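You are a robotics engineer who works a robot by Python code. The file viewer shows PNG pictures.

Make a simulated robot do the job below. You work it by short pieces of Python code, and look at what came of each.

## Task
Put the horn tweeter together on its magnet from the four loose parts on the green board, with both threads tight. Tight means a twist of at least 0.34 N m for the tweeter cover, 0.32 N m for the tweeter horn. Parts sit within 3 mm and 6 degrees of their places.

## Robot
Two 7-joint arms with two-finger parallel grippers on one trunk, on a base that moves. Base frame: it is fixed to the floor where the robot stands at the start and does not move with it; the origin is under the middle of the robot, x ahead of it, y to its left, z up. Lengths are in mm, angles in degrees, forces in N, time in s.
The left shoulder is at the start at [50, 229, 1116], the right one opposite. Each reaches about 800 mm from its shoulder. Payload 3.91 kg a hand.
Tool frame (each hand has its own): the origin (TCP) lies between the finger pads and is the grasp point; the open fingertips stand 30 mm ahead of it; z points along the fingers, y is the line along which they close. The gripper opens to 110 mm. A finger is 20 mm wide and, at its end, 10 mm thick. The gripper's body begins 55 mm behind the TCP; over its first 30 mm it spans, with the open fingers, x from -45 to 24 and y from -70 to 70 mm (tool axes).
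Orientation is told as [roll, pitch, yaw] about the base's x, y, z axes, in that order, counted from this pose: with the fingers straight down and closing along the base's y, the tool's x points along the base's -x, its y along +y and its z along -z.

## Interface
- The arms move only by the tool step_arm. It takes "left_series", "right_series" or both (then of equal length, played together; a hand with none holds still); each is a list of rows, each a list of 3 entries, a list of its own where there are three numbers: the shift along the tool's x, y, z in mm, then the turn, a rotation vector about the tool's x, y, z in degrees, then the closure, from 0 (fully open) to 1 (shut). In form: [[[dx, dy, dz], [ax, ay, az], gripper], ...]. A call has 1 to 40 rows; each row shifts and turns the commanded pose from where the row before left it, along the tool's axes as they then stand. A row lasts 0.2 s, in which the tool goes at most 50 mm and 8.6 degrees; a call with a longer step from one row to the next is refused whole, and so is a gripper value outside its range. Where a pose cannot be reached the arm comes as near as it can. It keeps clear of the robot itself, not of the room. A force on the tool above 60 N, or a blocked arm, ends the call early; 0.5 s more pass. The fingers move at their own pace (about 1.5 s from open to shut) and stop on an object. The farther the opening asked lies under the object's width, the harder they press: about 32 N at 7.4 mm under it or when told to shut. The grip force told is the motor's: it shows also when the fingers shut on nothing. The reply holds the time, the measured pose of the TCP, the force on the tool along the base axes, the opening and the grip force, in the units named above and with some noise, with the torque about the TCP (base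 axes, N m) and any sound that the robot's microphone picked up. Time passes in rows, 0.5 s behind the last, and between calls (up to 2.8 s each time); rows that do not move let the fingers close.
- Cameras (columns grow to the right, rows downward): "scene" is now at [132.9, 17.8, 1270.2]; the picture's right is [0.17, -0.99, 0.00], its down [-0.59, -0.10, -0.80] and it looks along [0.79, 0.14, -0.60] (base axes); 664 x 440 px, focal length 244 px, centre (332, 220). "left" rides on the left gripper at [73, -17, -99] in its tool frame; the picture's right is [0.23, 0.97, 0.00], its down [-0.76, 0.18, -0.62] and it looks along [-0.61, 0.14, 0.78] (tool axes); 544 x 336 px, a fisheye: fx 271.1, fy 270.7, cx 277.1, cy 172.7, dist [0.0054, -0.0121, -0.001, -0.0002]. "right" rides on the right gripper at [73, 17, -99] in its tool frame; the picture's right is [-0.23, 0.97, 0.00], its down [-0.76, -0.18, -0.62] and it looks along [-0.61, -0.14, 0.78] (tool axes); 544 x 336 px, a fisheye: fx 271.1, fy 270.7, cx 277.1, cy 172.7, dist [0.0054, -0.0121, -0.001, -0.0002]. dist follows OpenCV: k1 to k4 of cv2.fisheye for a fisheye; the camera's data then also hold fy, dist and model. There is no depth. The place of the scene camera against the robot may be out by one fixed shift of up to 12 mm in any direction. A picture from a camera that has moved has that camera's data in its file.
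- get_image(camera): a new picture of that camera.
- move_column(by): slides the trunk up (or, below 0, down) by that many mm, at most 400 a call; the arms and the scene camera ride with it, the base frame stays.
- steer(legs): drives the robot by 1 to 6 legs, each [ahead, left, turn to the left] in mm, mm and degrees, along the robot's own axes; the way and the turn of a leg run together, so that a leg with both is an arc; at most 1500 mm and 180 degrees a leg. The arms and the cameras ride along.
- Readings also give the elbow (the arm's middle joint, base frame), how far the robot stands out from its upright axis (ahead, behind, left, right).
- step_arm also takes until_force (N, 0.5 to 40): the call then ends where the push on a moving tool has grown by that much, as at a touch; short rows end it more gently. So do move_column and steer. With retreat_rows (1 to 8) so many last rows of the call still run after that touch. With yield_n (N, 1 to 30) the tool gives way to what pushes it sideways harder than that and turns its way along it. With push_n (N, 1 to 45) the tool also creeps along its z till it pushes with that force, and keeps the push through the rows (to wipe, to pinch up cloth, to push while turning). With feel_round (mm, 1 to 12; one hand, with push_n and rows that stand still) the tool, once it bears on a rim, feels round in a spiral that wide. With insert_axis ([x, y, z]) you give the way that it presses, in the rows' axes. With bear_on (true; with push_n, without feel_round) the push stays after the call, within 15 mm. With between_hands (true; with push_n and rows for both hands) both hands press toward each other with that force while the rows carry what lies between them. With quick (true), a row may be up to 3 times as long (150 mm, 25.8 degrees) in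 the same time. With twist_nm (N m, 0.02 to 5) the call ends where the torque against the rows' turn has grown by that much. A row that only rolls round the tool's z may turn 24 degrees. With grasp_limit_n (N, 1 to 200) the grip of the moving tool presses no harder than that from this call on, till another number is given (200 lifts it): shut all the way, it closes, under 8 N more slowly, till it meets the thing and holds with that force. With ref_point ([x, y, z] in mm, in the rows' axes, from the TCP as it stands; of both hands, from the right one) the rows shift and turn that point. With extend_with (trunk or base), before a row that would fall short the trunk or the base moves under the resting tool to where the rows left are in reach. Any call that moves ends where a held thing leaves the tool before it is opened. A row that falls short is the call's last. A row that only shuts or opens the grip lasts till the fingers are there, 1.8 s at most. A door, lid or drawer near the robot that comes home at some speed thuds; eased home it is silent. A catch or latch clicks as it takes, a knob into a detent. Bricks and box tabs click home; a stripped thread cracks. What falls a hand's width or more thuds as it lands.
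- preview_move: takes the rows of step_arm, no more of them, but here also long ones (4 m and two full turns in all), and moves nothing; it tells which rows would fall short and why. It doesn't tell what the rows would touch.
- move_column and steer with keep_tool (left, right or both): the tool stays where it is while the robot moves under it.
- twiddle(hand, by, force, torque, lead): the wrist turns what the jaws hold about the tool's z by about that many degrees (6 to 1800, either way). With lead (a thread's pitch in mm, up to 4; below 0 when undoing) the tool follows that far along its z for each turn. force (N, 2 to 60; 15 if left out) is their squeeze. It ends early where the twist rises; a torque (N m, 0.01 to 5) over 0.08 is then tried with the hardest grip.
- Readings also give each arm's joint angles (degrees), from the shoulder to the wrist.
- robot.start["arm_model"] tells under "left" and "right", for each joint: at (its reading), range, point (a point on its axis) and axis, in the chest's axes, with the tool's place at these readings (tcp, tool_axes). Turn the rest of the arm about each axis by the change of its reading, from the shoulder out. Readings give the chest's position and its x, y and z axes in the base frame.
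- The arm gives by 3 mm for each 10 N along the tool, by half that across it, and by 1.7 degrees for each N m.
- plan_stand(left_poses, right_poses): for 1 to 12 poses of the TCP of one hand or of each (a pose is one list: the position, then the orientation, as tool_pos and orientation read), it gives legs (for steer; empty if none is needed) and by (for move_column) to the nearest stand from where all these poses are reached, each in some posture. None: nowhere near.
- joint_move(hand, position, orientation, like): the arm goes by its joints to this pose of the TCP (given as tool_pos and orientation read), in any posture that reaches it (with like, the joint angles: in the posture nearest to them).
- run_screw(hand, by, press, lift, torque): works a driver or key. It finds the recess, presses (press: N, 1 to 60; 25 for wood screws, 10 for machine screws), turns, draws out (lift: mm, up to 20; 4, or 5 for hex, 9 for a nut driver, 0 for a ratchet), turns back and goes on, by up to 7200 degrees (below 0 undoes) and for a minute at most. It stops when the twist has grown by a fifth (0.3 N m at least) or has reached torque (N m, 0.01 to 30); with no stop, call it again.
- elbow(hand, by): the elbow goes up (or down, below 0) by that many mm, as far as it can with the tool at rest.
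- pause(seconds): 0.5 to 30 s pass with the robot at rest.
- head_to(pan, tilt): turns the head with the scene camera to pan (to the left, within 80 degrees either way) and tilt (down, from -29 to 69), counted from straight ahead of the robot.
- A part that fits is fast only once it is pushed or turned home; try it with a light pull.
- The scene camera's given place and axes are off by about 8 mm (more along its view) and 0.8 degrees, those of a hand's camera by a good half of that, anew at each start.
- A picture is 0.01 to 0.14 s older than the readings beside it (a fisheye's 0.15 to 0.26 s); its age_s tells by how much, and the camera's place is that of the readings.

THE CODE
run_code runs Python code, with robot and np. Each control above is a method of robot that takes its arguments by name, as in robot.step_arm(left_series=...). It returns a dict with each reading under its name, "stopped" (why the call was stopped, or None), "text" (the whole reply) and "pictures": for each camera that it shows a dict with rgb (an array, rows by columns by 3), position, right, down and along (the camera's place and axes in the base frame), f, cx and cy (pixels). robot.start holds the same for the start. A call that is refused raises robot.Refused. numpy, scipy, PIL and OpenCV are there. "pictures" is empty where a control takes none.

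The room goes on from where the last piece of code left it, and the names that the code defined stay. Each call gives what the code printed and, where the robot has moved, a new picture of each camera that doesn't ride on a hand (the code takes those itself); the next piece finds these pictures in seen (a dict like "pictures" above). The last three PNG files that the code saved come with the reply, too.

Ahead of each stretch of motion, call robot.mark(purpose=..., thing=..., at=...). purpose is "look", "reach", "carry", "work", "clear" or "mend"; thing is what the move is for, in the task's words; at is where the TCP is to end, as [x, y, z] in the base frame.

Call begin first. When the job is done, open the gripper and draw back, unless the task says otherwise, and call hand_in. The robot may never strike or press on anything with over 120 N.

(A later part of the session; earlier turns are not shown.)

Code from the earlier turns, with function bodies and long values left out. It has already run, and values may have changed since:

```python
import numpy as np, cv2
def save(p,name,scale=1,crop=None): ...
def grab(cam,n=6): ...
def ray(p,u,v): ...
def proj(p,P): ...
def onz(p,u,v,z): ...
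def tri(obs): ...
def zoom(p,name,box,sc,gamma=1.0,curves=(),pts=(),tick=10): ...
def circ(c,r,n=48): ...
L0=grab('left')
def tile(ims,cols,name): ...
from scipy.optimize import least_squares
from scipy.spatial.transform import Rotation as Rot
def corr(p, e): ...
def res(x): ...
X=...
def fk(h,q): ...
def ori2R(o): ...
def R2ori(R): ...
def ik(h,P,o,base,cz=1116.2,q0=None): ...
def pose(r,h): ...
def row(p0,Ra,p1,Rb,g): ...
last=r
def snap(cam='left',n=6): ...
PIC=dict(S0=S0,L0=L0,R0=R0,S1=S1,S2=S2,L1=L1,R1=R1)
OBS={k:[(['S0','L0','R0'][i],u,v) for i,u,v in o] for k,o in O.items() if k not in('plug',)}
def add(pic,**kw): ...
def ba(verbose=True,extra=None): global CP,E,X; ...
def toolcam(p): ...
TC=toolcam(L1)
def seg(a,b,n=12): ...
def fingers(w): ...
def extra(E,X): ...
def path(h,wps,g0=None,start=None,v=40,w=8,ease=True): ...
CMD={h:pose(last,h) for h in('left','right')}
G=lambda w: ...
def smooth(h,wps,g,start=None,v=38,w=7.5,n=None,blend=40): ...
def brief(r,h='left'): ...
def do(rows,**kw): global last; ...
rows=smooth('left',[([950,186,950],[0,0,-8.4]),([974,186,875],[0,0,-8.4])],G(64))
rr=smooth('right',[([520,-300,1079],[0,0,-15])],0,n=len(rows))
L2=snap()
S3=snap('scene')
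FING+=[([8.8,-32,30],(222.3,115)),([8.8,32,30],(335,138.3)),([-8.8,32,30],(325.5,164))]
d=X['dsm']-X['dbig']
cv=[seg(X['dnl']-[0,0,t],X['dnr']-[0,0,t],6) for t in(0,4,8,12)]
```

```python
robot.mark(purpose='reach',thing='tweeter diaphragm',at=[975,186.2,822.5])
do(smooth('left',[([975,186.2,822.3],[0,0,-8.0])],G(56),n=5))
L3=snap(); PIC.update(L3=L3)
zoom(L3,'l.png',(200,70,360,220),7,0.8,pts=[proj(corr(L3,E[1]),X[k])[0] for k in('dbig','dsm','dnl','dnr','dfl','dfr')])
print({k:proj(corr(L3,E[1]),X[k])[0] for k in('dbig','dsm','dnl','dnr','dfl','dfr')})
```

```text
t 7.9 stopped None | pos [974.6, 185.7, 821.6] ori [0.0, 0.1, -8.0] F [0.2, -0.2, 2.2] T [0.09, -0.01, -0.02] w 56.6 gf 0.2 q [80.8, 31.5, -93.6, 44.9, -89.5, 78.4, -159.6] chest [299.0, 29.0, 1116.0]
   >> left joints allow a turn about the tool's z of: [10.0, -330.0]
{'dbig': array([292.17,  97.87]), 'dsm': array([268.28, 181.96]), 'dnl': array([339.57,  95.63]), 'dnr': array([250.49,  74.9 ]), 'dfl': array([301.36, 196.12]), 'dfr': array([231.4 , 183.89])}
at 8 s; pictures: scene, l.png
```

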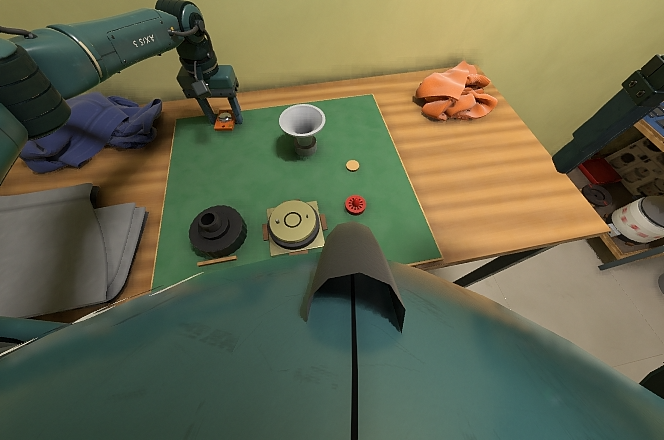

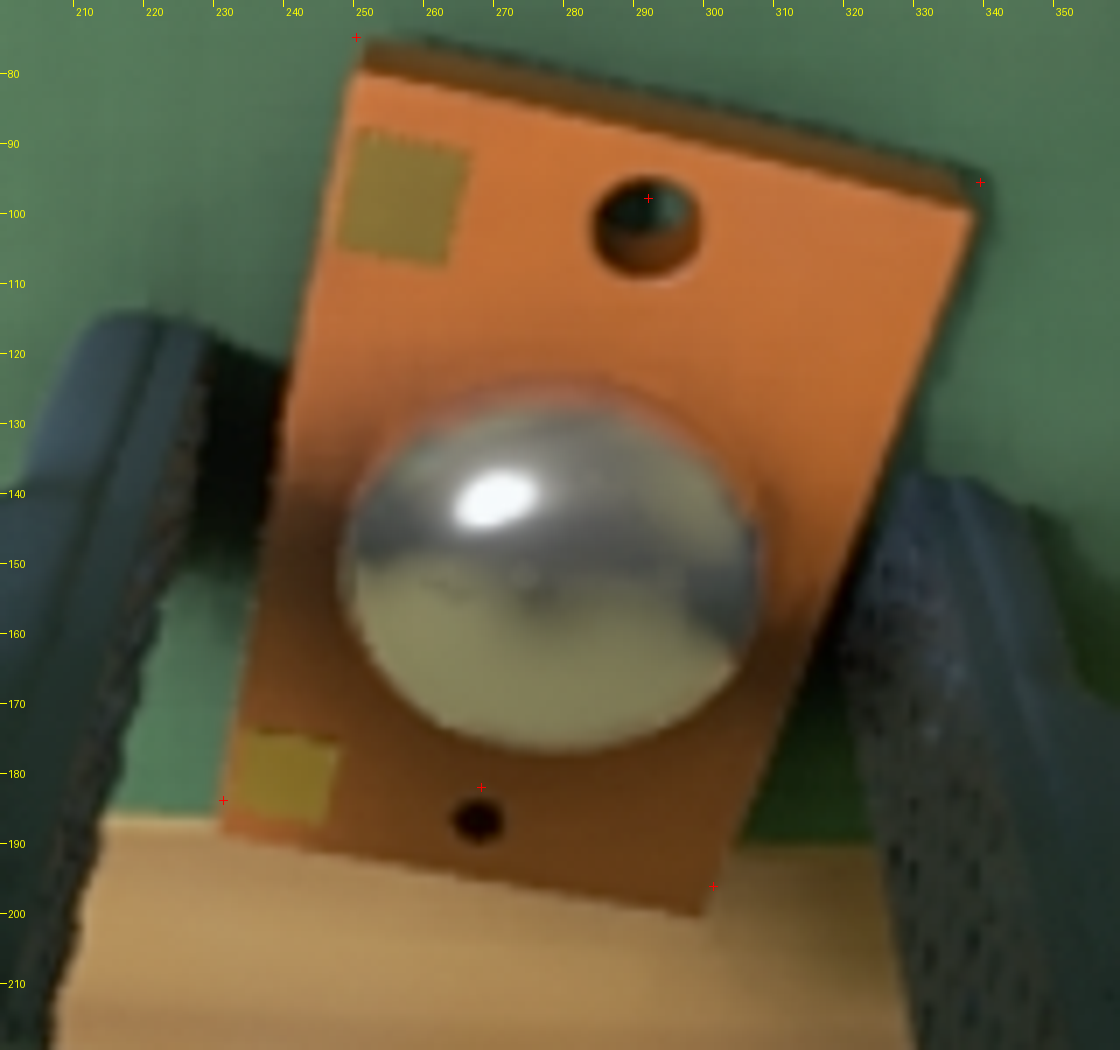

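```python
last=robot.pause(seconds=0.5); brief(last)
L3b=snap(); PIC.update(L3=L3b)
print(L3['position'],L3b['position'],toolcam(L3b)['position'])
zoom(L3b,'l.png',(180,60,380,220),6,0.6,pts=[proj(corr(L3b,E[1]),X[k])[0] for k in('dbig','dsm','dnl','dnr','dfl','dfr')])
S4=snap('scene'); zoom(S4,'s.png',(185,85,265,145),14,0.7,tick=5)
```

```text
t 8.4 stopped None | pos [974.6, 185.7, 821.5] ori [0.0, 0.1, -8.0] F [1.0, -0.6, 2.3] T [0.12, -0.03, -0.01] w 56.5 gf 0.0 q [80.8, 31.4, -93.6, 44.9, -89.5, 78.4, -159.6] chest [299.0, 28.9, 1116.0]
   >> left_mean force: [0.1, -0.01, 2.38]
   >> right_mean force: [-0.1, 0.0, -0.77]
[900.  179.2 923.3] [900.  179.2 923.3] [  73.15  -16.82 -101.67]
at 8 s; pictures: scene, l.png, s.png
```

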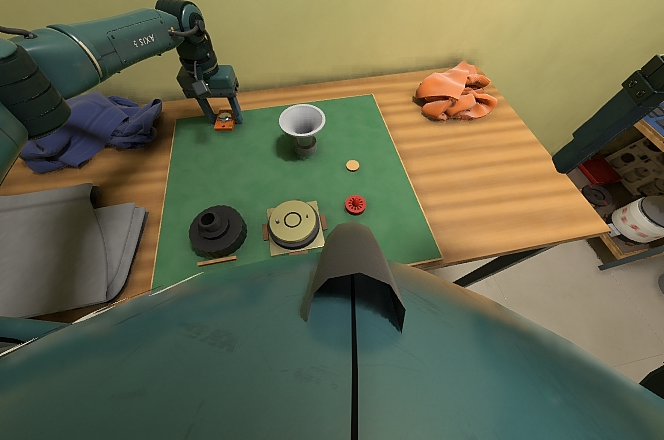

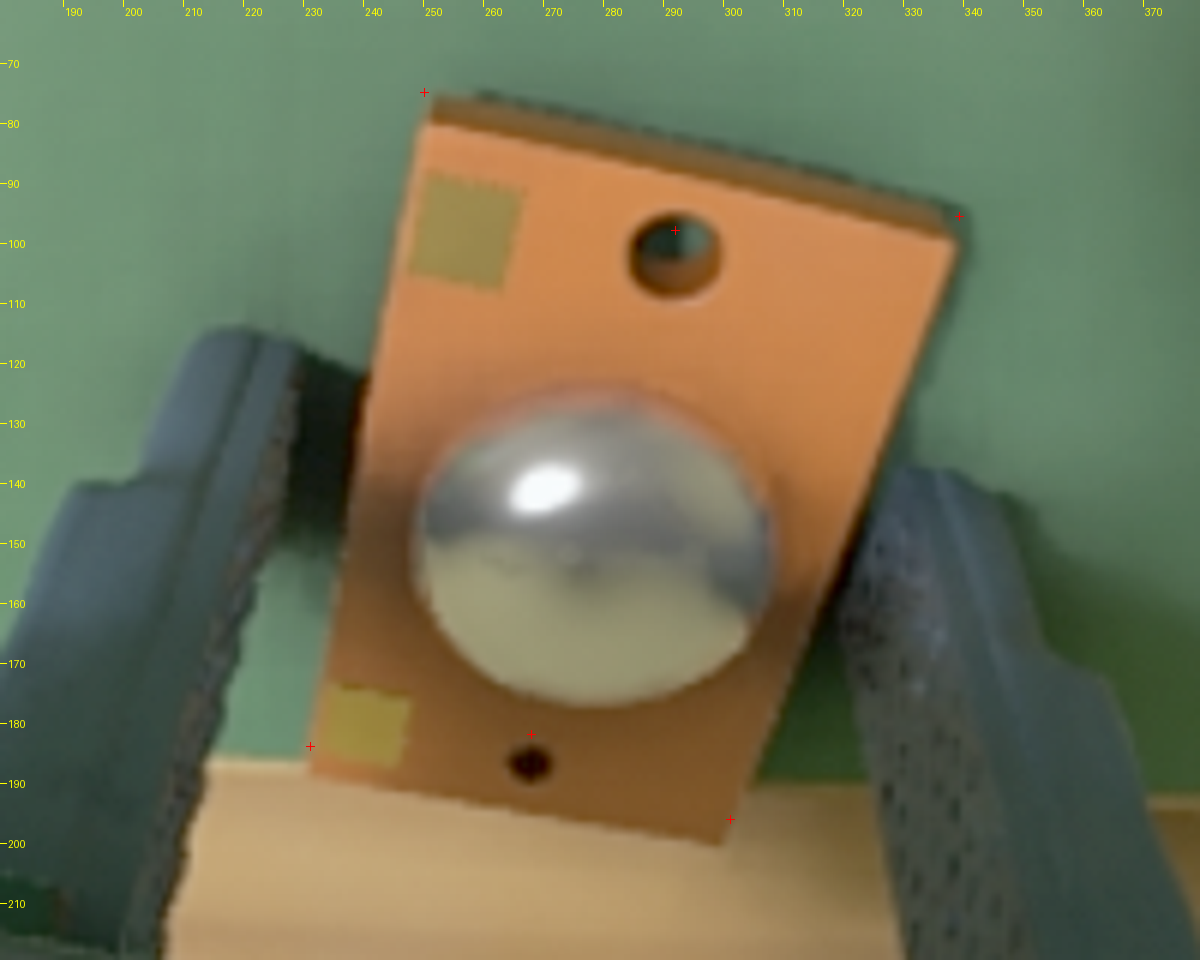

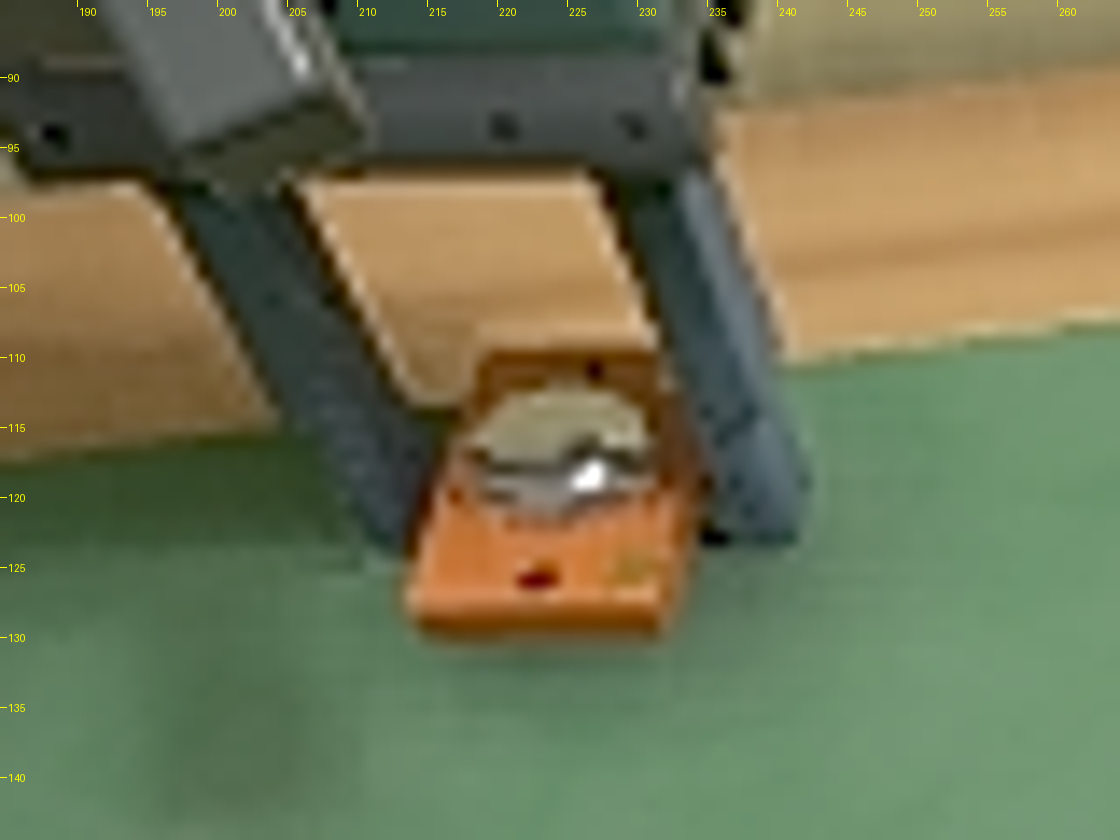

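```python
L0['tp'],L0['tR']=pose(robot.start,'left')
for n in('L0','L1','L2','L3'):
    t=toolcam(PIC[n]); print(n,t['position'],np.round(t['right']*100,2),np.round(t['along']*100,2))
add('L3',dbig=(291.8,102),dsm=(267.8,186.8),dnl=(338.8,100),dnr=(249.6,79.4),dfl=(300,200.7),dfr=(230.2,188.5))
ba(extra=extra)
d=X['dsm']-X['dbig']; print(np.linalg.norm(d),np.degrees(np.arctan2(d[1],d[0])),(X['dsm']+X['dbig'])/2)
print(np.linalg.norm(X['dnl']-X['dnr']),np.linalg.norm(X['dfl']-X['dfr']),np.linalg.norm(X['dnl']-X['dfl']))
for n in('L1','L2','L3'): print(n,CP[n]['position']-corr(PIC[n],E[1])['position'])
DM=dict(dbig=[28.25,0,0],dsm=[-28.25,0,0],dnl=[35.4,22.7,0],dnr=[35.4,-22.7,0],dfl=[-35.4,22.7,0],dfr=[-35.4,-22.7,0])
def pnp(cam,obs,M,x0):
    def f(x):
        R=Rot.from_rotvec(np.radians(x[3:])).as_matrix()
        return np.concatenate([proj(cam,x[:3]+R@np.array(M[k]))[0]-uv for k,uv in obs.items()])
    s=least_squares(f,x0); return s.x,np.abs(s.fun).max()
for n in('L2','L3'):
    print(n,pnp(corr(TC,E[1]),{k:[o[1:] for o in OBS[k] if o[0]==n][0] for k in DM},DM,[0,0,30,0,0,0]))
```

```text
L0 [ 73.4  -18.07 -98.87] [22.77 97.37  0.02] [-60.69  14.18  78.21]
L1 [ 73.42 -16.5  -99.1 ] [22.7  97.39 -0.12] [-60.68  14.24  78.2 ]
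L2 [ 73.91 -16.46 -98.69] [22.62 97.41  0.14] [-60.79  14.01  78.16]
L3 [  73.15  -16.82 -101.67] [22.73 97.38  0.23] [-60.88  14.03  78.07]
cost 36.461134068881876
[[  4.55 -13.87   6.78  -0.09  -0.04  -0.47]
 [ -0.23  -3.59  -5.22  -0.2   -0.15  -0.  ]
 [  1.76   0.77   8.65  -0.25  -0.02   0.09]]
sd [0.4  0.46 0.5  0.15 0.12 0.15]
mag [643.86  39.81 822.9 ] sd [0.8  0.79 1.86] res 0.23
bigpin [643.18  67.82 825.66] sd [0.82 0.78 1.83] res 0.38
smallpin [644.95  11.71 825.68] sd [0.85 0.86 1.83] res 0.22
nl [521.43 302.03 785.47] sd [1.71 1.83 2.72] res 0.28
nr [ 539.08 -231.54  785.46] sd [2.1  2.08 2.72] res 0.12
pnl [589.79  89.89 792.75] sd [1.03 0.93 1.87] res 0.12
pnr [593.01 -15.16 792.75] sd [1.17 1.04 1.89] res 0.43
covertop [652.06 184.02 853.61] sd [0.79 0.84 1.86] res 0.09
batl [593.84 223.4  797.1 ] sd [1.4  1.22 2.25] res 0.13
batr [596.28 152.66 797.12] sd [1.41 1.02 2.25] res 0.36
pfl [693.98  93.96 792.81] sd [0.87 0.82 1.88] res 0.48
pfr [698.57 -11.32 792.69] sd [0.95 0.89 1.88] res 0.55
plug [672.97 -90.87 798.26] sd [1.06 1.18 2.4 ] res 0.31
dbig [946.76 189.91 801.24] sd [0.75 0.41 1.44] res 0.46
dsm [1003.    181.96  801.22] sd [1.15 0.43 1.46] res 0.39
dnl [942.86 213.2  801.23] sd [0.73 0.52 1.45] res 0.63
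dnr [936.57 168.74 801.14] sd [0.69 0.39 1.45] res 0.46
dfl [1012.99  203.49  801.28] sd [1.24 0.5  1.47] res 0.4
dfr [1006.64  159.02  801.29] sd [1.18 0.45 1.46] res 0.29
horn [854.32  -5.05 871.95] sd [2.21 1.04 2.78] res 0.34
56.79778968362239 -8.054143707621161 [974.88 185.93 801.23]
44.910811272980915 44.916515751045864 70.79803508245122
L1 [-0.07  0.08  0.12]
L2 [ 0.39 -0.11  0.39]
L3 [-0.65  0.04 -0.62]
L2 (array([-1.01,  0.15, 75.92, -0.09, -0.58, -0.46]), np.float64(0.45279818932732496))
L3 (array([-1.09,  1.25, 23.41, -0.16, -1.31,  0.18]), np.float64(0.34788256970210796))
at 8 s; pictures: none, as the robot has not moved
```

```python
def edge_v(p,u,v0,v1):
    a=p['rgb'].astype(float); s=a[v0:v1,u-1:u+2,0].mean(1); g=np.diff(s); i=np.argmax(np.abs(g)); lo=max(0,i-2); w=np.abs(g[lo:i+3])*(np.sign(g[lo:i+3])==np.sign(g[i]))
    return v0+.5+(np.arange(lo,lo+len(w))*w).sum()/w.sum()
for n,us,rng in [('L1',(280,295,335,350),(182,196)),('L2',(225,232,305,315),(138,153)),('L3',(218,225,310,318),(180,196)),('S2',(195,210,240,255),(106,119))]:
    for z in(785,790,795):
        P=np.array([onz(CP[n],u,edge_v(CP[n],u,*rng),z) for u in us]); c=np.polyfit(P[:,1],P[:,0],1); print(n,z,round(np.polyval(c,186),2),round(np.degrees(c[0]),2))
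cv=[seg(X['dnl']-[0,0,t],X['dnr']-[0,0,t],8) for t in(0,4,6,8)]
tile([zoom(CP['L3'],None,(240,68,310,118),14,.6,curves=cv+[circ(X['dbig']-[0,0,6],3.9,16)],tick=5),zoom(CP['L3'],None,(305,125,375,175),14,.5,tick=5)],1,'s.png')
```

```text
L1 785 1017.39 -1.88
L1 790 1012.8 -1.88
L1 795 1008.21 -1.88
L2 785 1018.1 -1.71
L2 790 1014.82 -1.71
L2 795 1011.54 -1.71
L3 785 1018.91 -1.67
L3 790 1014.4 -1.67
L3 795 1009.89 -1.67
S2 785 1019.58 -1.66
S2 790 1012.75 -1.66
S2 795 1005.92 -1.66
at 8 s; pictures: s.png
```

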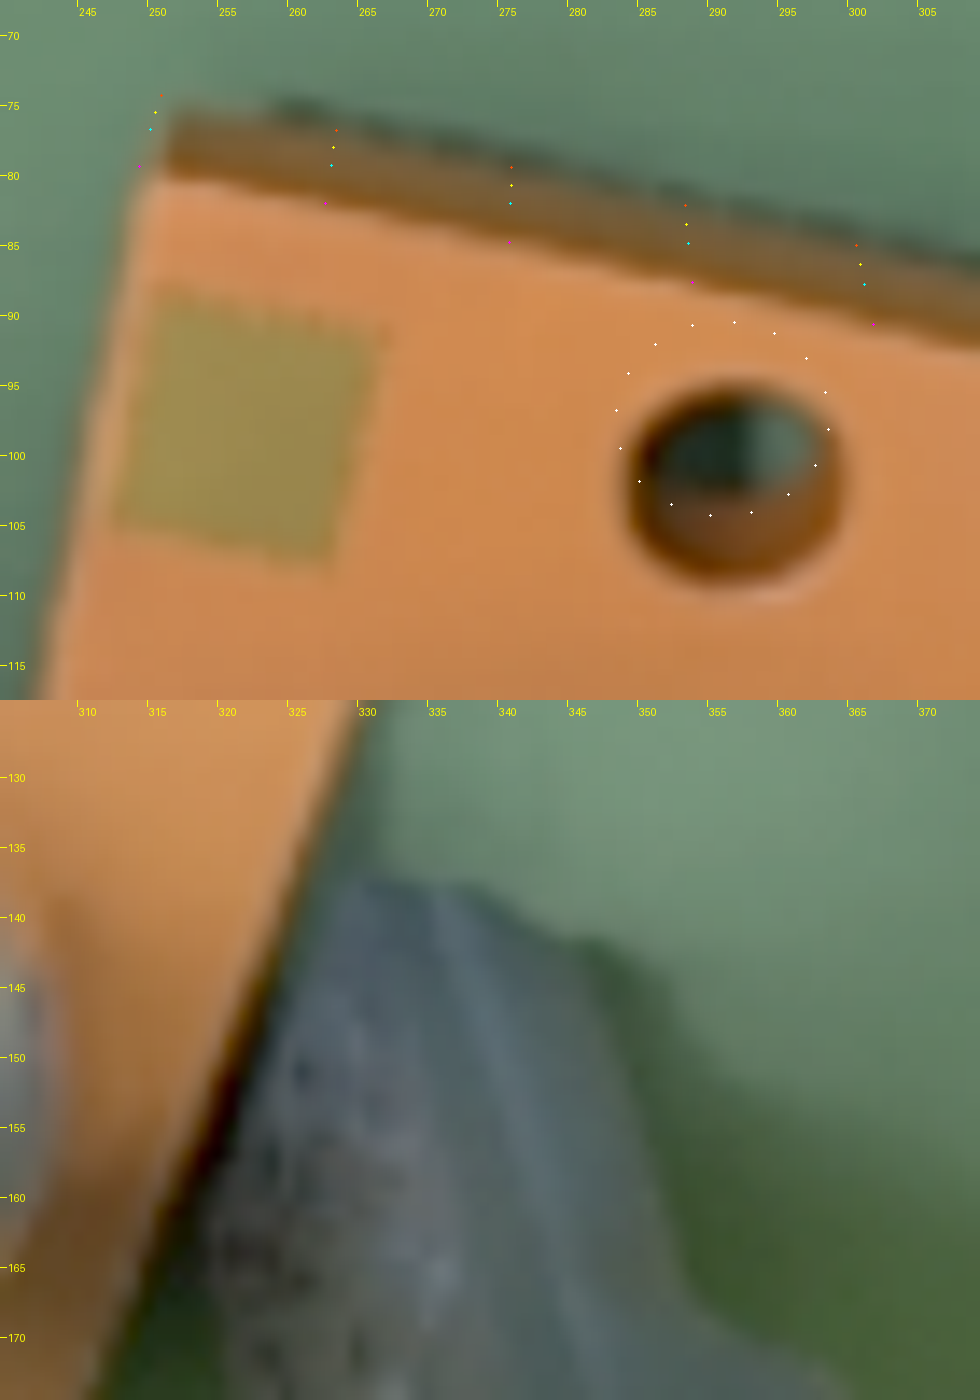

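```python
def fkw(r,h='left'):
    t,R,_=fk(h,r[h+'_joint angles']); A=np.array(r['chest axes']).T; return A@t+r['chest position'],R2ori(A@R)
print(fkw(last))
def mv(d,g,n=1,rot=(0,0,0)):
    """rows for a shift d and a turn rot given in base axes"""
    p,R=pose(last,'left'); rows=[]; pa,Ra=p,R
    for i in range(1,n+1):
        pb=p+np.array(d,float)*i/n; Rb=Rot.from_rotvec(np.radians(rot)*i/n).as_matrix()@R
        rows.append(row(pa,Ra,pb,Rb,g)); pa,Ra=pb,Rb
    return rows
def still(g,n=2): return [[[0,0,0],[0,0,0],float(g)] for _ in range(n)]
robot.mark(purpose='reach',thing='tweeter diaphragm',at=[975,186.6,827.5])
do(mv([0.5,0.9,6],G(56),1)+still(G(56),2))
print(fkw(last))
L4=snap(); PIC.update(L4=L4); print(L4['position'],toolcam(L4)['position'])
def track(pa,pb,uv,h=7,s=12):
    A=pa['rgb'].astype(np.float32);B=pb['rgb'].astype(np.float32); k=4
    t=cv2.resize(cv2.getRectSubPix(A,(2*h+1,2*h+1),tuple(map(float,uv))),None,fx=k,fy=k,interpolation=cv2.INTER_CUBIC)
    w=cv2.resize(cv2.getRectSubPix(B,(2*(h+s)+1,)*2,tuple(map(float,uv))),None,fx=k,fy=k,interpolation=cv2.INTER_CUBIC)
    m=cv2.matchTemplate(w,t,cv2.TM_CCOEFF_NORMED); _,q,_,l=cv2.minMaxLoc(m); return (uv[0]+l[0]/k-s,uv[1]+l[1]/k-s),q
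o3={k:[o[1:] for o in OBS[k] if o[0]=='L3'][0] for k in DM}
o4={k:track(PIC['L3'],L4,uv)[0] for k,uv in o3.items()}; print(o4)
print(pnp(corr(TC,E[1]),o4,DM,[0,0,30,0,0,0]))
zoom(L4,'l.png',(180,60,380,220),6,0.6,pts=list(o4.values()))
```

```text
(array([973.16, 184.36, 821.35]), array([-0.14, -0.07, -8.11]))
t 9.1 stopped None | pos [975.6, 185.5, 827.1] ori [-0.3, 0.1, -8.1] F [0.6, 0.1, -0.5] T [0.01, -0.02, -0.03] w 56.5 gf 0.0 q [81.2, 31.7, -93.5, 44.9, -89.3, 78.9, -159.8] chest [299.2, 29.0, 1116.0]
   >> left_mean force: [0.55, 0.34, -0.47]
   >> right_mean force: [0.21, 0.09, -0.05]
   >> left joints allow a turn about the tool's z of: [10.0, -330.0]
(array([973.97, 186.94, 825.57]), array([-0.25,  0.03, -7.96]))
[900.  180.2 926.5] [ 74.27 -16.42 -99.19]
{'dbig': (289.8, 96.75), 'dsm': (266.55, 181.05), 'dnl': (335.8, 94.75), 'dnr': (248.60000000000002, 74.65), 'dfl': (298.25, 194.7), 'dfr': (229.45, 183.25)}
(array([-0.19,  0.17, 27.53,  0.68, -1.39,  0.27]), np.float64(0.4081768289936747))
at 9 s; pictures: scene, l.png
```

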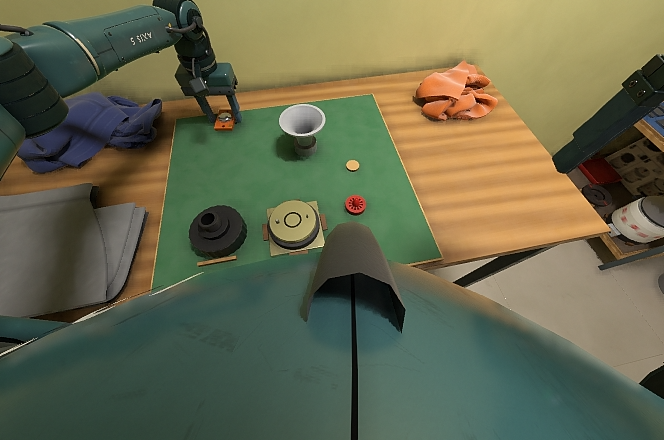

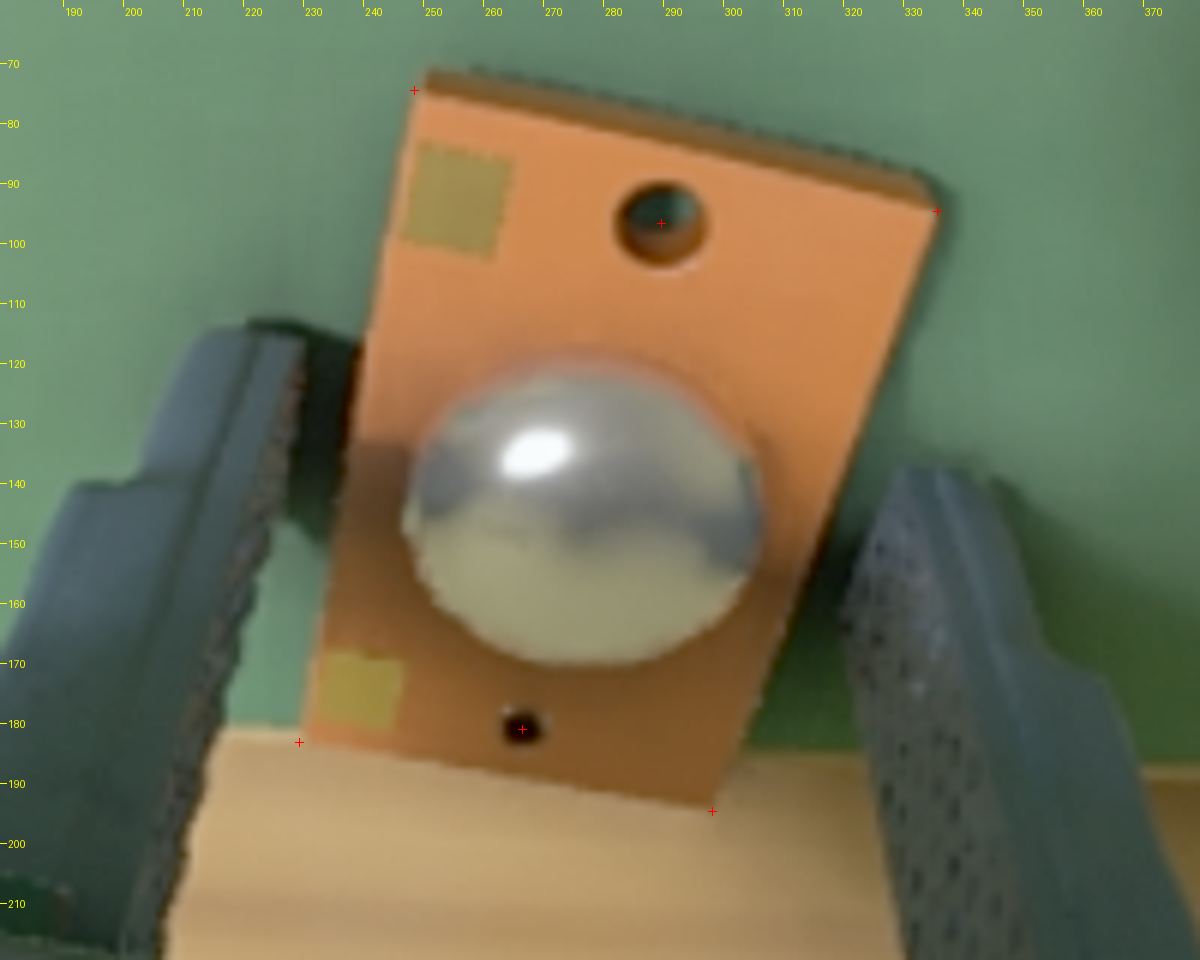

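```python
robot.mark(purpose='reach',thing='tweeter diaphragm',at=[975.6,185.5,827.1])
do(still(1,1)+still(1,2),grasp_limit_n=15)
L5=snap(); PIC.update(L5=L5); print(L5['position'],toolcam(L5)['position'])
o5={k:track(PIC['L4'],L5,uv)[0] for k,uv in o4.items()}; print(o5)
print(pnp(corr(TC,E[1]),o5,DM,[0,0,30,0,0,0]))
print('finger shift',track(L4,L5,(200,140),h=10,s=16),track(L4,L5,(357,170),h=10,s=16))
zoom(L5,'l.png',(190,60,370,210),7,0.6,pts=list(o5.values()))
```

```text
t 10.7 stopped None | pos [975.6, 185.6, 827.2] ori [-0.3, 0.1, -8.1] F [-0.7, 0.1, -0.2] T [-0.01, -0.02, -0.02] w 42.7 gf 15.2 q [81.2, 31.7, -93.4, 44.9, -89.3, 78.9, -159.8] chest [299.2, 29.0, 1116.0]
   >> left_mean force: [-0.06, 0.21, -0.13]
   >> right_mean force: [-0.08, 0.11, 0.03]
   >> left joints allow a turn about the tool's z of: [10.0, -330.0]
[900.  180.3 926.7] [ 74.27 -16.42 -99.29]
{'dbig': (291.05, 96.5), 'dsm': (267.8, 180.8), 'dnl': (336.8, 94.75), 'dnr': (249.85000000000002, 74.65), 'dfl': (299.5, 194.7), 'dfr': (236.95, 193.75)}
(array([-0.45,  1.93, 27.12,  9.17, -4.78, -0.31]), np.float64(5.0009419473487355))
finger shift ((213.5, 142.75), 0.9847041964530945) ((345.5, 168.0), 0.9629954695701599)
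at 11 s; pictures: scene, l.png
```

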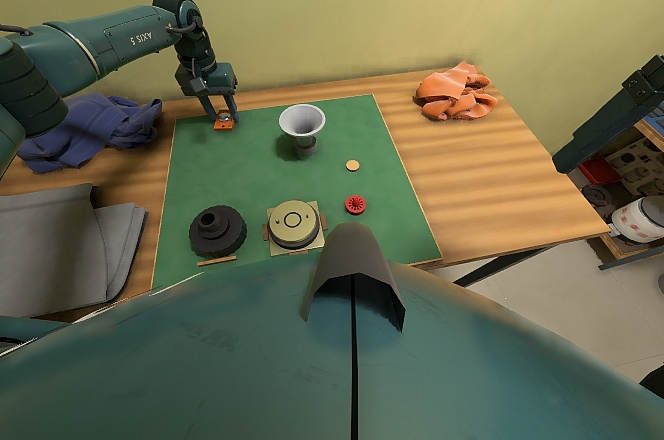

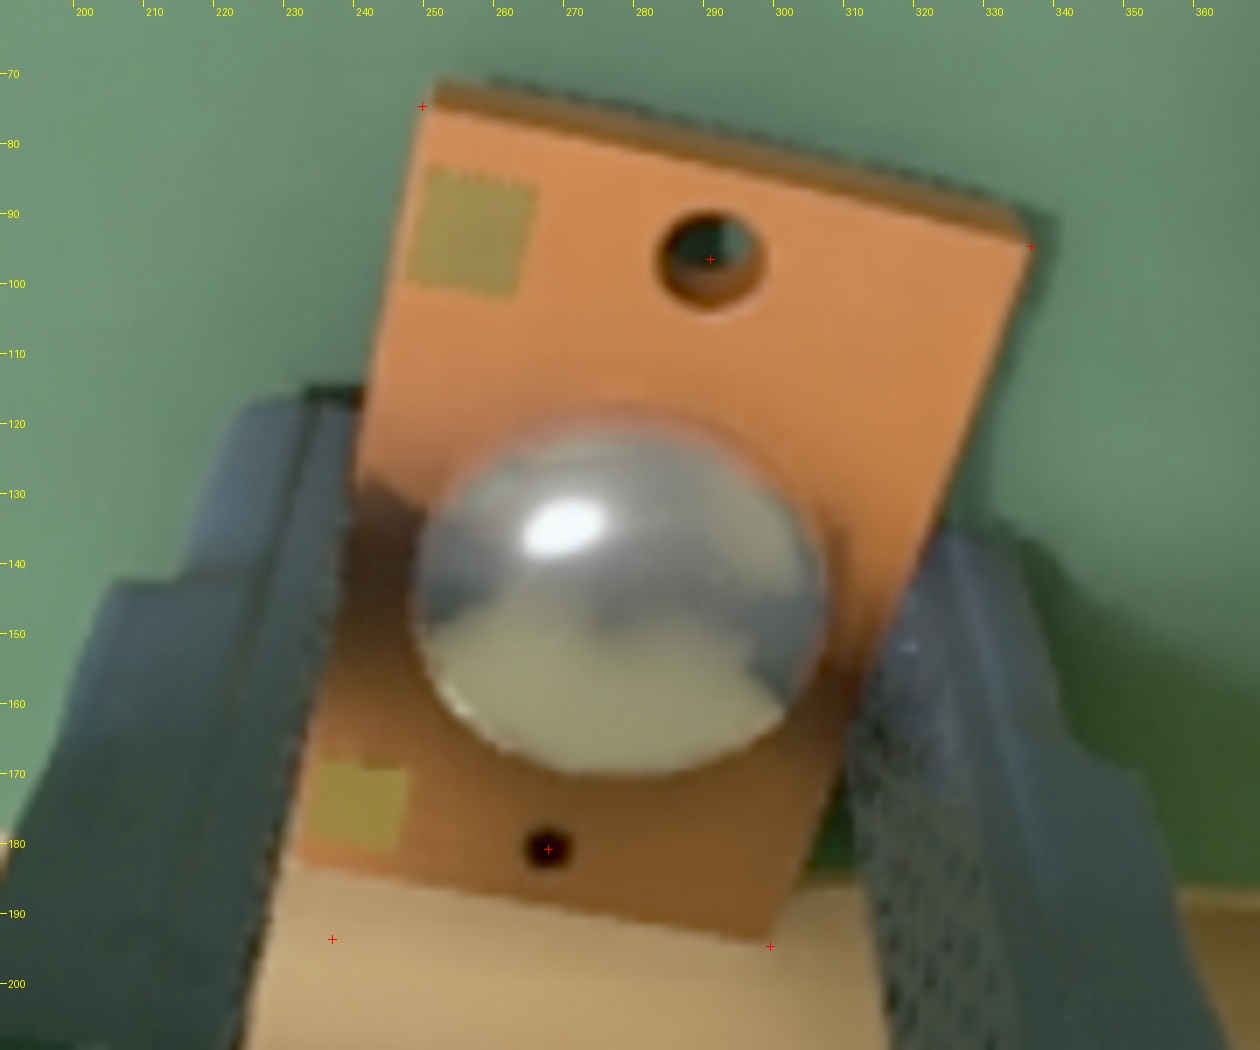

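```python
d=X['bigpin']-X['smallpin']; print('pins',np.degrees(np.arctan2(d[1],d[0])))
rows=smooth('left',[([972,184,905],[0,0,-8.1]),([700,62,915],[0,0,-68]),([644,39.8,885],[0,0,-88.2])],1)
pv=robot.preview_move(left_series=rows)['text']; print(len(rows),pv)
if pv.startswith('every'):
    robot.mark(purpose='carry',thing='tweeter diaphragm',at=[644,39.8,853])
    do(rows+still(1,1)); print(fkw(last))
    L6=snap(); PIC.update(L6=L6); print(L6['position'],toolcam(L6)['position'])
    zoom(L6,'l.png',(180,20,380,210),6,0.8,pts=[proj(corr(L6,E[1]),X[k])[0] for k in('bigpin','smallpin','mag','pnl','pfl','pnr','pfr')])
    zoom(L6,'r.png',(0,0,544,336),2,0.8,tick=50)
```

```text
pins 91.81582292287501
15 every row is in reach
t 14.2 stopped None | pos [643.4, 40.3, 882.7] ori [0.2, 0.1, -88.2] F [0.3, -0.6, -1.0] T [-0.04, -0.01, -0.06] w 42.7 gf 15.9 q [85.7, 36.5, -95.4, 126.2, -97.6, 85.8, -163.0] chest [299.5, 29.7, 1120.7]
   >> left joints allow a turn about the tool's z of: [10.0, -340.0]
(array([643.38,  41.13, 883.86]), array([  0.13,   0.13, -87.98]))
[623.7 113.6 984.7] [  74.06  -17.03 -101.93]
at 14 s; pictures: scene, l.png, r.png
```

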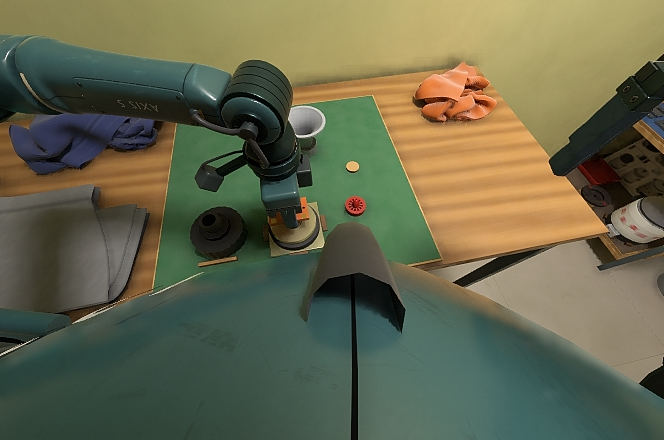

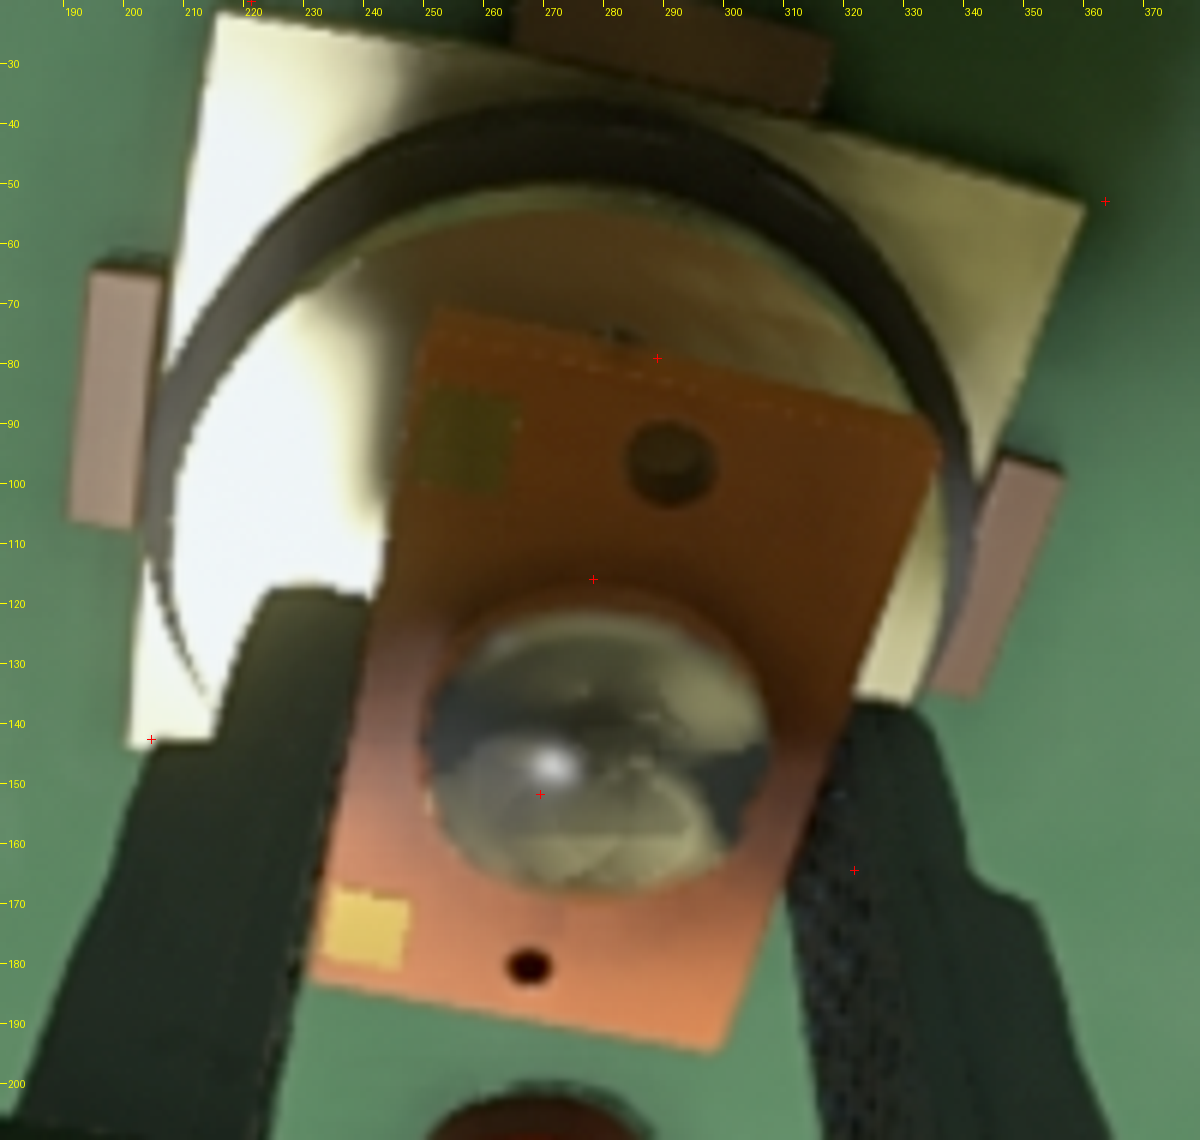

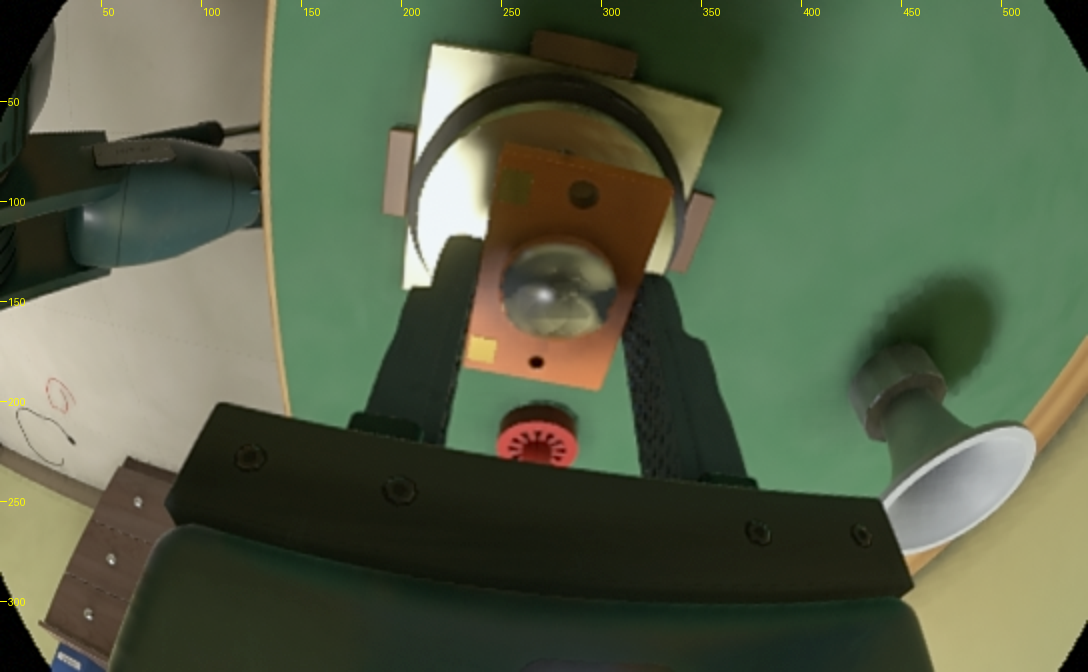

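```python
from scipy.ndimage import map_coordinates, gaussian_filter1d
def edgepts(p,P3,half=3,thr=4,closed=False,tang=None):
    """strongest colour edge along the normals of the projected curve"""
    uv=proj(p,P3); t=np.gradient(uv,axis=0) if tang is None else proj(p,P3+tang)-uv
    nr=np.stack([t[:,1],-t[:,0]],1); nr/=np.linalg.norm(nr,axis=1)[:,None]
    s=np.arange(-half-1,half+1.01,.25); A=p['rgb'].astype(float); out=[]
    pts=uv[:,None,:]+s[None,:,None]*nr[:,None,:]
    V=np.stack([map_coordinates(A[...,c],[pts[...,1],pts[...,0]],order=3,mode='nearest') for c in range(3)],-1)
    g=np.linalg.norm(gaussian_filter1d(V,2,axis=1,order=1),axis=2)*4
    for i in range(len(uv)):
        j=np.argmax(g[i,4:-4])+4
        if g[i,j]<thr or j in(4,len(s)-5) or not(2<uv[i,0]<A.shape[1]-3 and 2<uv[i,1]<A.shape[0]-3): continue
        dd=.5*(g[i,j-1]-g[i,j+1])/(g[i,j-1]-2*g[i,j]+g[i,j+1]); out.append(uv[i]+(s[j]+.25*dd)*nr[i])
    return np.array(out).reshape(-1,2)
def arc(c,r,a0,a1,n=30):
    t=np.radians(np.linspace(a0,a1,n)); return np.stack([c[0]+r*np.cos(t),c[1]+r*np.sin(t),np.full(n,c[2])],1)
def fitc(p,uv,z,r=None):
    P=np.array([onz(p,u,v,z)[:2] for u,v in uv]); A=np.c_[2*P,np.ones(len(P))]; k=np.linalg.lstsq(A,(P**2).sum(1),rcond=None)[0]
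    x0=[k[0],k[1],np.sqrt(k[2]+k[0]**2+k[1]**2)]
    s=least_squares(lambda x:np.linalg.norm(P-x[:2],axis=1)-(x[2] if r is None else r),x0,loss='soft_l1',f_scale=.15)
    return np.array([s.x[0],s.x[1],z]),(s.x[2] if r is None else r),np.median(np.abs(s.fun))
def autoc(p,c,r,arcs=((0,355),),half=3,it=2,fix=False,thr=4):
    for i in range(it):
        uv=np.concatenate([edgepts(p,arc(c,r,a,b,max(6,int(abs(b-a)/5))),half if i==0 else min(half,2),thr) for a,b in arcs])
        c,r,e=fitc(p,uv,c[2],r if fix else None)
    return c,r,e,uv
add('L4',**o4)
add('L6',pnl=(215.7,21.4),pfl=(360.5,53.7),pnr=(200.5,144.3))
ba(extra=extra)
for n in('L1','L2','L3','L4','L6'): print(n,CP[n]['position']-corr(PIC[n],E[1])['position'])
ims=[]
for n,arcs,box,sc in [('L1',[(-90,90)],(183,0,273,70),6),('S2',[(-110,110)],(250,185,340,255),6),('R1',[(-130,40)],(350,0,440,70),6),('L6',[(15,60),(-25,10),(140,205)],(185,30,365,170),3)]:
    c,r_,e,uv=autoc(CP[n],X['mag'],44.5,arcs,2.5); print(n,'disc',c,r_,e)
    ims.append(zoom(CP[n],None,box,sc,.8,pts=uv))
tile(ims,2,'s.png')
```

```text
cost 44.41592415767296
[[  4.63 -12.93   5.54  -0.1    0.01  -0.47]
 [ -0.14  -3.38  -5.61  -0.09  -0.17   0.05]
 [  1.44   0.49   7.5   -0.2   -0.09   0.1 ]]
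sd [0.39 0.43 0.48 0.13 0.12 0.12]
mag [642.6   39.62 823.16] sd [0.69 0.62 1.58] res 0.29
bigpin [641.98  67.58 825.74] sd [0.72 0.61 1.56] res 0.35
smallpin [643.76  11.44 825.76] sd [0.75 0.72 1.56] res 0.22
nl [519.93 301.48 786.1 ] sd [1.62 1.56 2.55] res 0.29
nr [ 537.51 -231.7   786.1 ] sd [1.95 1.96 2.55] res 0.13
pnl [587.14  89.12 794.54] sd [0.6  0.58 1.26] res 0.37
pnr [590.39 -15.48 794.58] sd [0.67 0.86 1.25] res 0.4
covertop [651.05 183.9  853.52] sd [0.72 0.65 1.65] res 0.2
batl [592.23 222.94 797.73] sd [1.31 1.01 2.09] res 0.14
batr [594.66 152.27 797.75] sd [1.31 0.82 2.09] res 0.35
pfl [692.08  93.56 794.54] sd [0.63 0.49 1.29] res 0.59
pfr [696.82 -11.55 794.44] sd [0.78 0.78 1.29] res 0.79
plug [671.57 -91.09 798.72] sd [0.94 1.06 2.18] res 0.27
dbig [946.18 189.82 800.7 ] sd [0.65 0.33 1.27] res 0.47
dsm [1002.64  181.78  800.69] sd [1.05 0.36 1.3 ] res 0.53
dnl [942.31 213.13 800.69] sd [0.63 0.44 1.29] res 0.63
dnr [935.99 168.56 800.6 ] sd [0.59 0.32 1.28] res 0.53
dfl [1012.54  203.21  800.74] sd [1.13 0.43 1.3 ] res 0.37
dfr [1006.39  158.69  800.77] sd [1.09 0.39 1.29] res 0.4
horn [853.33  -5.42 871.96] sd [2.17 1.   2.66] res 0.34
L1 [-0.28 -0.04  0.34]
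L2 [ 0.17 -0.25  0.28]
L3 [-1.07 -0.12 -0.92]
L4 [ 0.04  0.19 -0.04]
L6 [ 0.51  0.22 -0.05]
L1 disc [642.91  39.77 823.16] 43.79117574681112 0.14750039653863567
S2 disc [641.53  39.34 823.16] 43.656740553157114 0.22841270137069003
R1 disc [640.5   40.44 823.16] 46.27216375500239 0.20487828261722996
L6 disc [641.98  38.29 823.16] 44.905983364541676 0.19334505886250497
at 14 s; pictures: s.png
```

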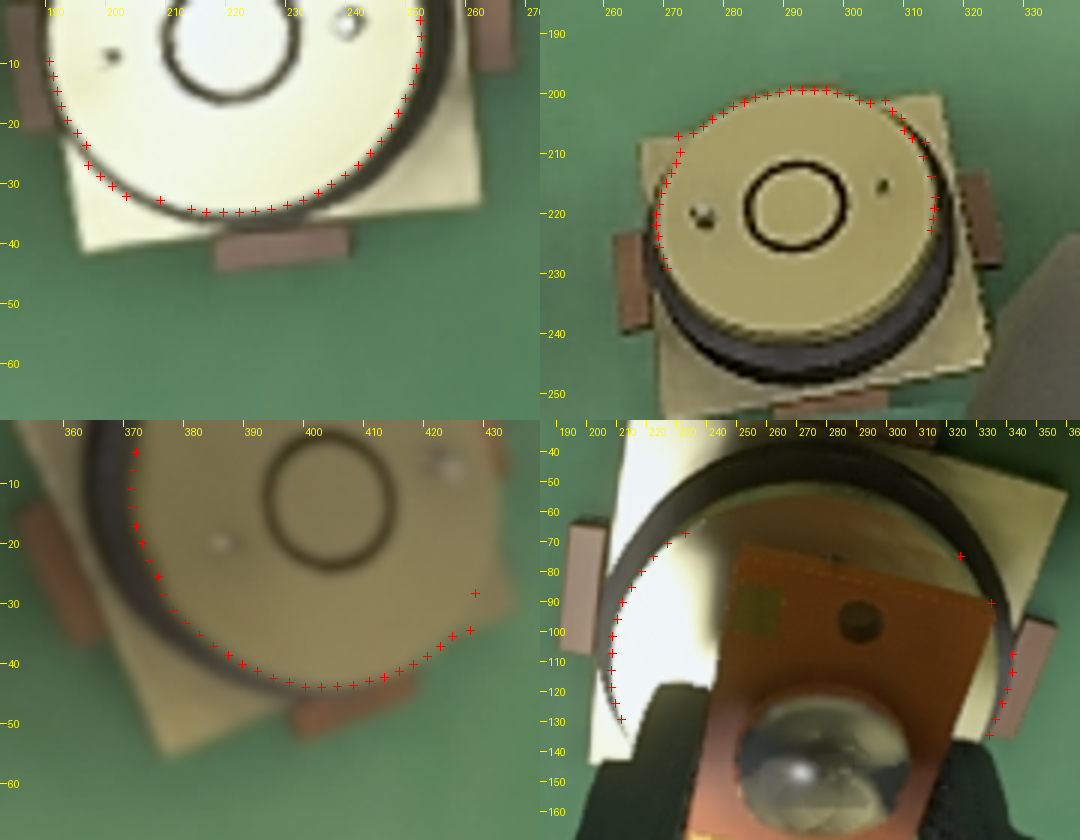

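```python
p=CP['L6']
man=[(208.2,108),(210.5,90),(222,74.5),(240,61.5),(260,55.5),(277,54.3),(295,57.3),(310,64),(322,75),(337.2,110),(336,122),(332.3,134)]
for z in(821,823,825):
    c,r_,e=fitc(p,man,z); c2,r2,e2,uv=autoc(p,c,r_,[(-25,10),(85,115),(140,205)],1.5,thr=2); print(z,c,r_,e,'|',c2,r2,e2)
print('plate centre',(onz(p,360.5,53.7,794.5)+onz(p,200.5,144.3,794.5))/2, np.mean([X[k] for k in('pnl','pnr','pfl','pfr')],0))
o6=dict(dbig=(291.2,96.8),dsm=(267.7,180.7),dnl=(336.8,94.9),dnr=(249.8,74.8),dfl=(299.5,195),dfr=(230.3,183))
for z in(856,858,860,862):
    P={k:onz(p,*o6[k],z) for k in o6}; d=P['dbig']-P['dsm']
    print(z,(P['dbig']+P['dsm'])/2,np.linalg.norm(d).round(2),np.degrees(np.arctan2(d[1],d[0])).round(2),np.linalg.norm(P['dnl']-P['dnr']).round(2),np.linalg.norm(P['dfl']-P['dfr']).round(2))
d=onz(p,215.7,21.4,794.5)-onz(p,200.5,144.3,794.5); print(np.degrees(np.arctan2(d[1],d[0])),np.linalg.norm(d))
d=onz(p,360.5,53.7,794.5)-onz(p,215.7,21.4,794.5); print(np.degrees(np.arctan2(d[1],d[0])),np.linalg.norm(d))
print('pin edge',onz(p,283.5,74,823))
zoom(p,'l.png',(195,30,355,150),8,0.55,pts=uv)
```

```text
821 [641.05  37.3  821.  ] 44.66820861078979 0.19110187531123657 | [640.85  37.34 821.  ] 44.18153714166869 0.13152444330056312
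823 [640.83  38.3  823.  ] 44.130112488512545 0.1888445322472485 | [640.63  38.33 823.  ] 43.64940146355723 0.13031307869637487
825 [640.6   39.29 825.  ] 43.592018080452696 0.18658678348123559 | [640.4   39.32 825.  ] 43.11726512555197 0.12909757178071857
plate centre [641.16  39.   794.5 ] [641.61  38.91 794.53]
856 [644.5   39.95 856.  ] 58.26 91.84 45.91 46.25
858 [644.16  41.17 858.  ] 57.37 91.84 45.21 45.55
860 [643.82  42.39 860.  ] 56.48 91.84 44.51 44.84
862 [643.49  43.61 862.  ] 55.59 91.84 43.81 44.13
91.78690553016517 104.59468714041192
2.5021555107334907 105.078140276152
pin edge [639.86  70.07 823.  ]
at 14 s; pictures: l.png
```

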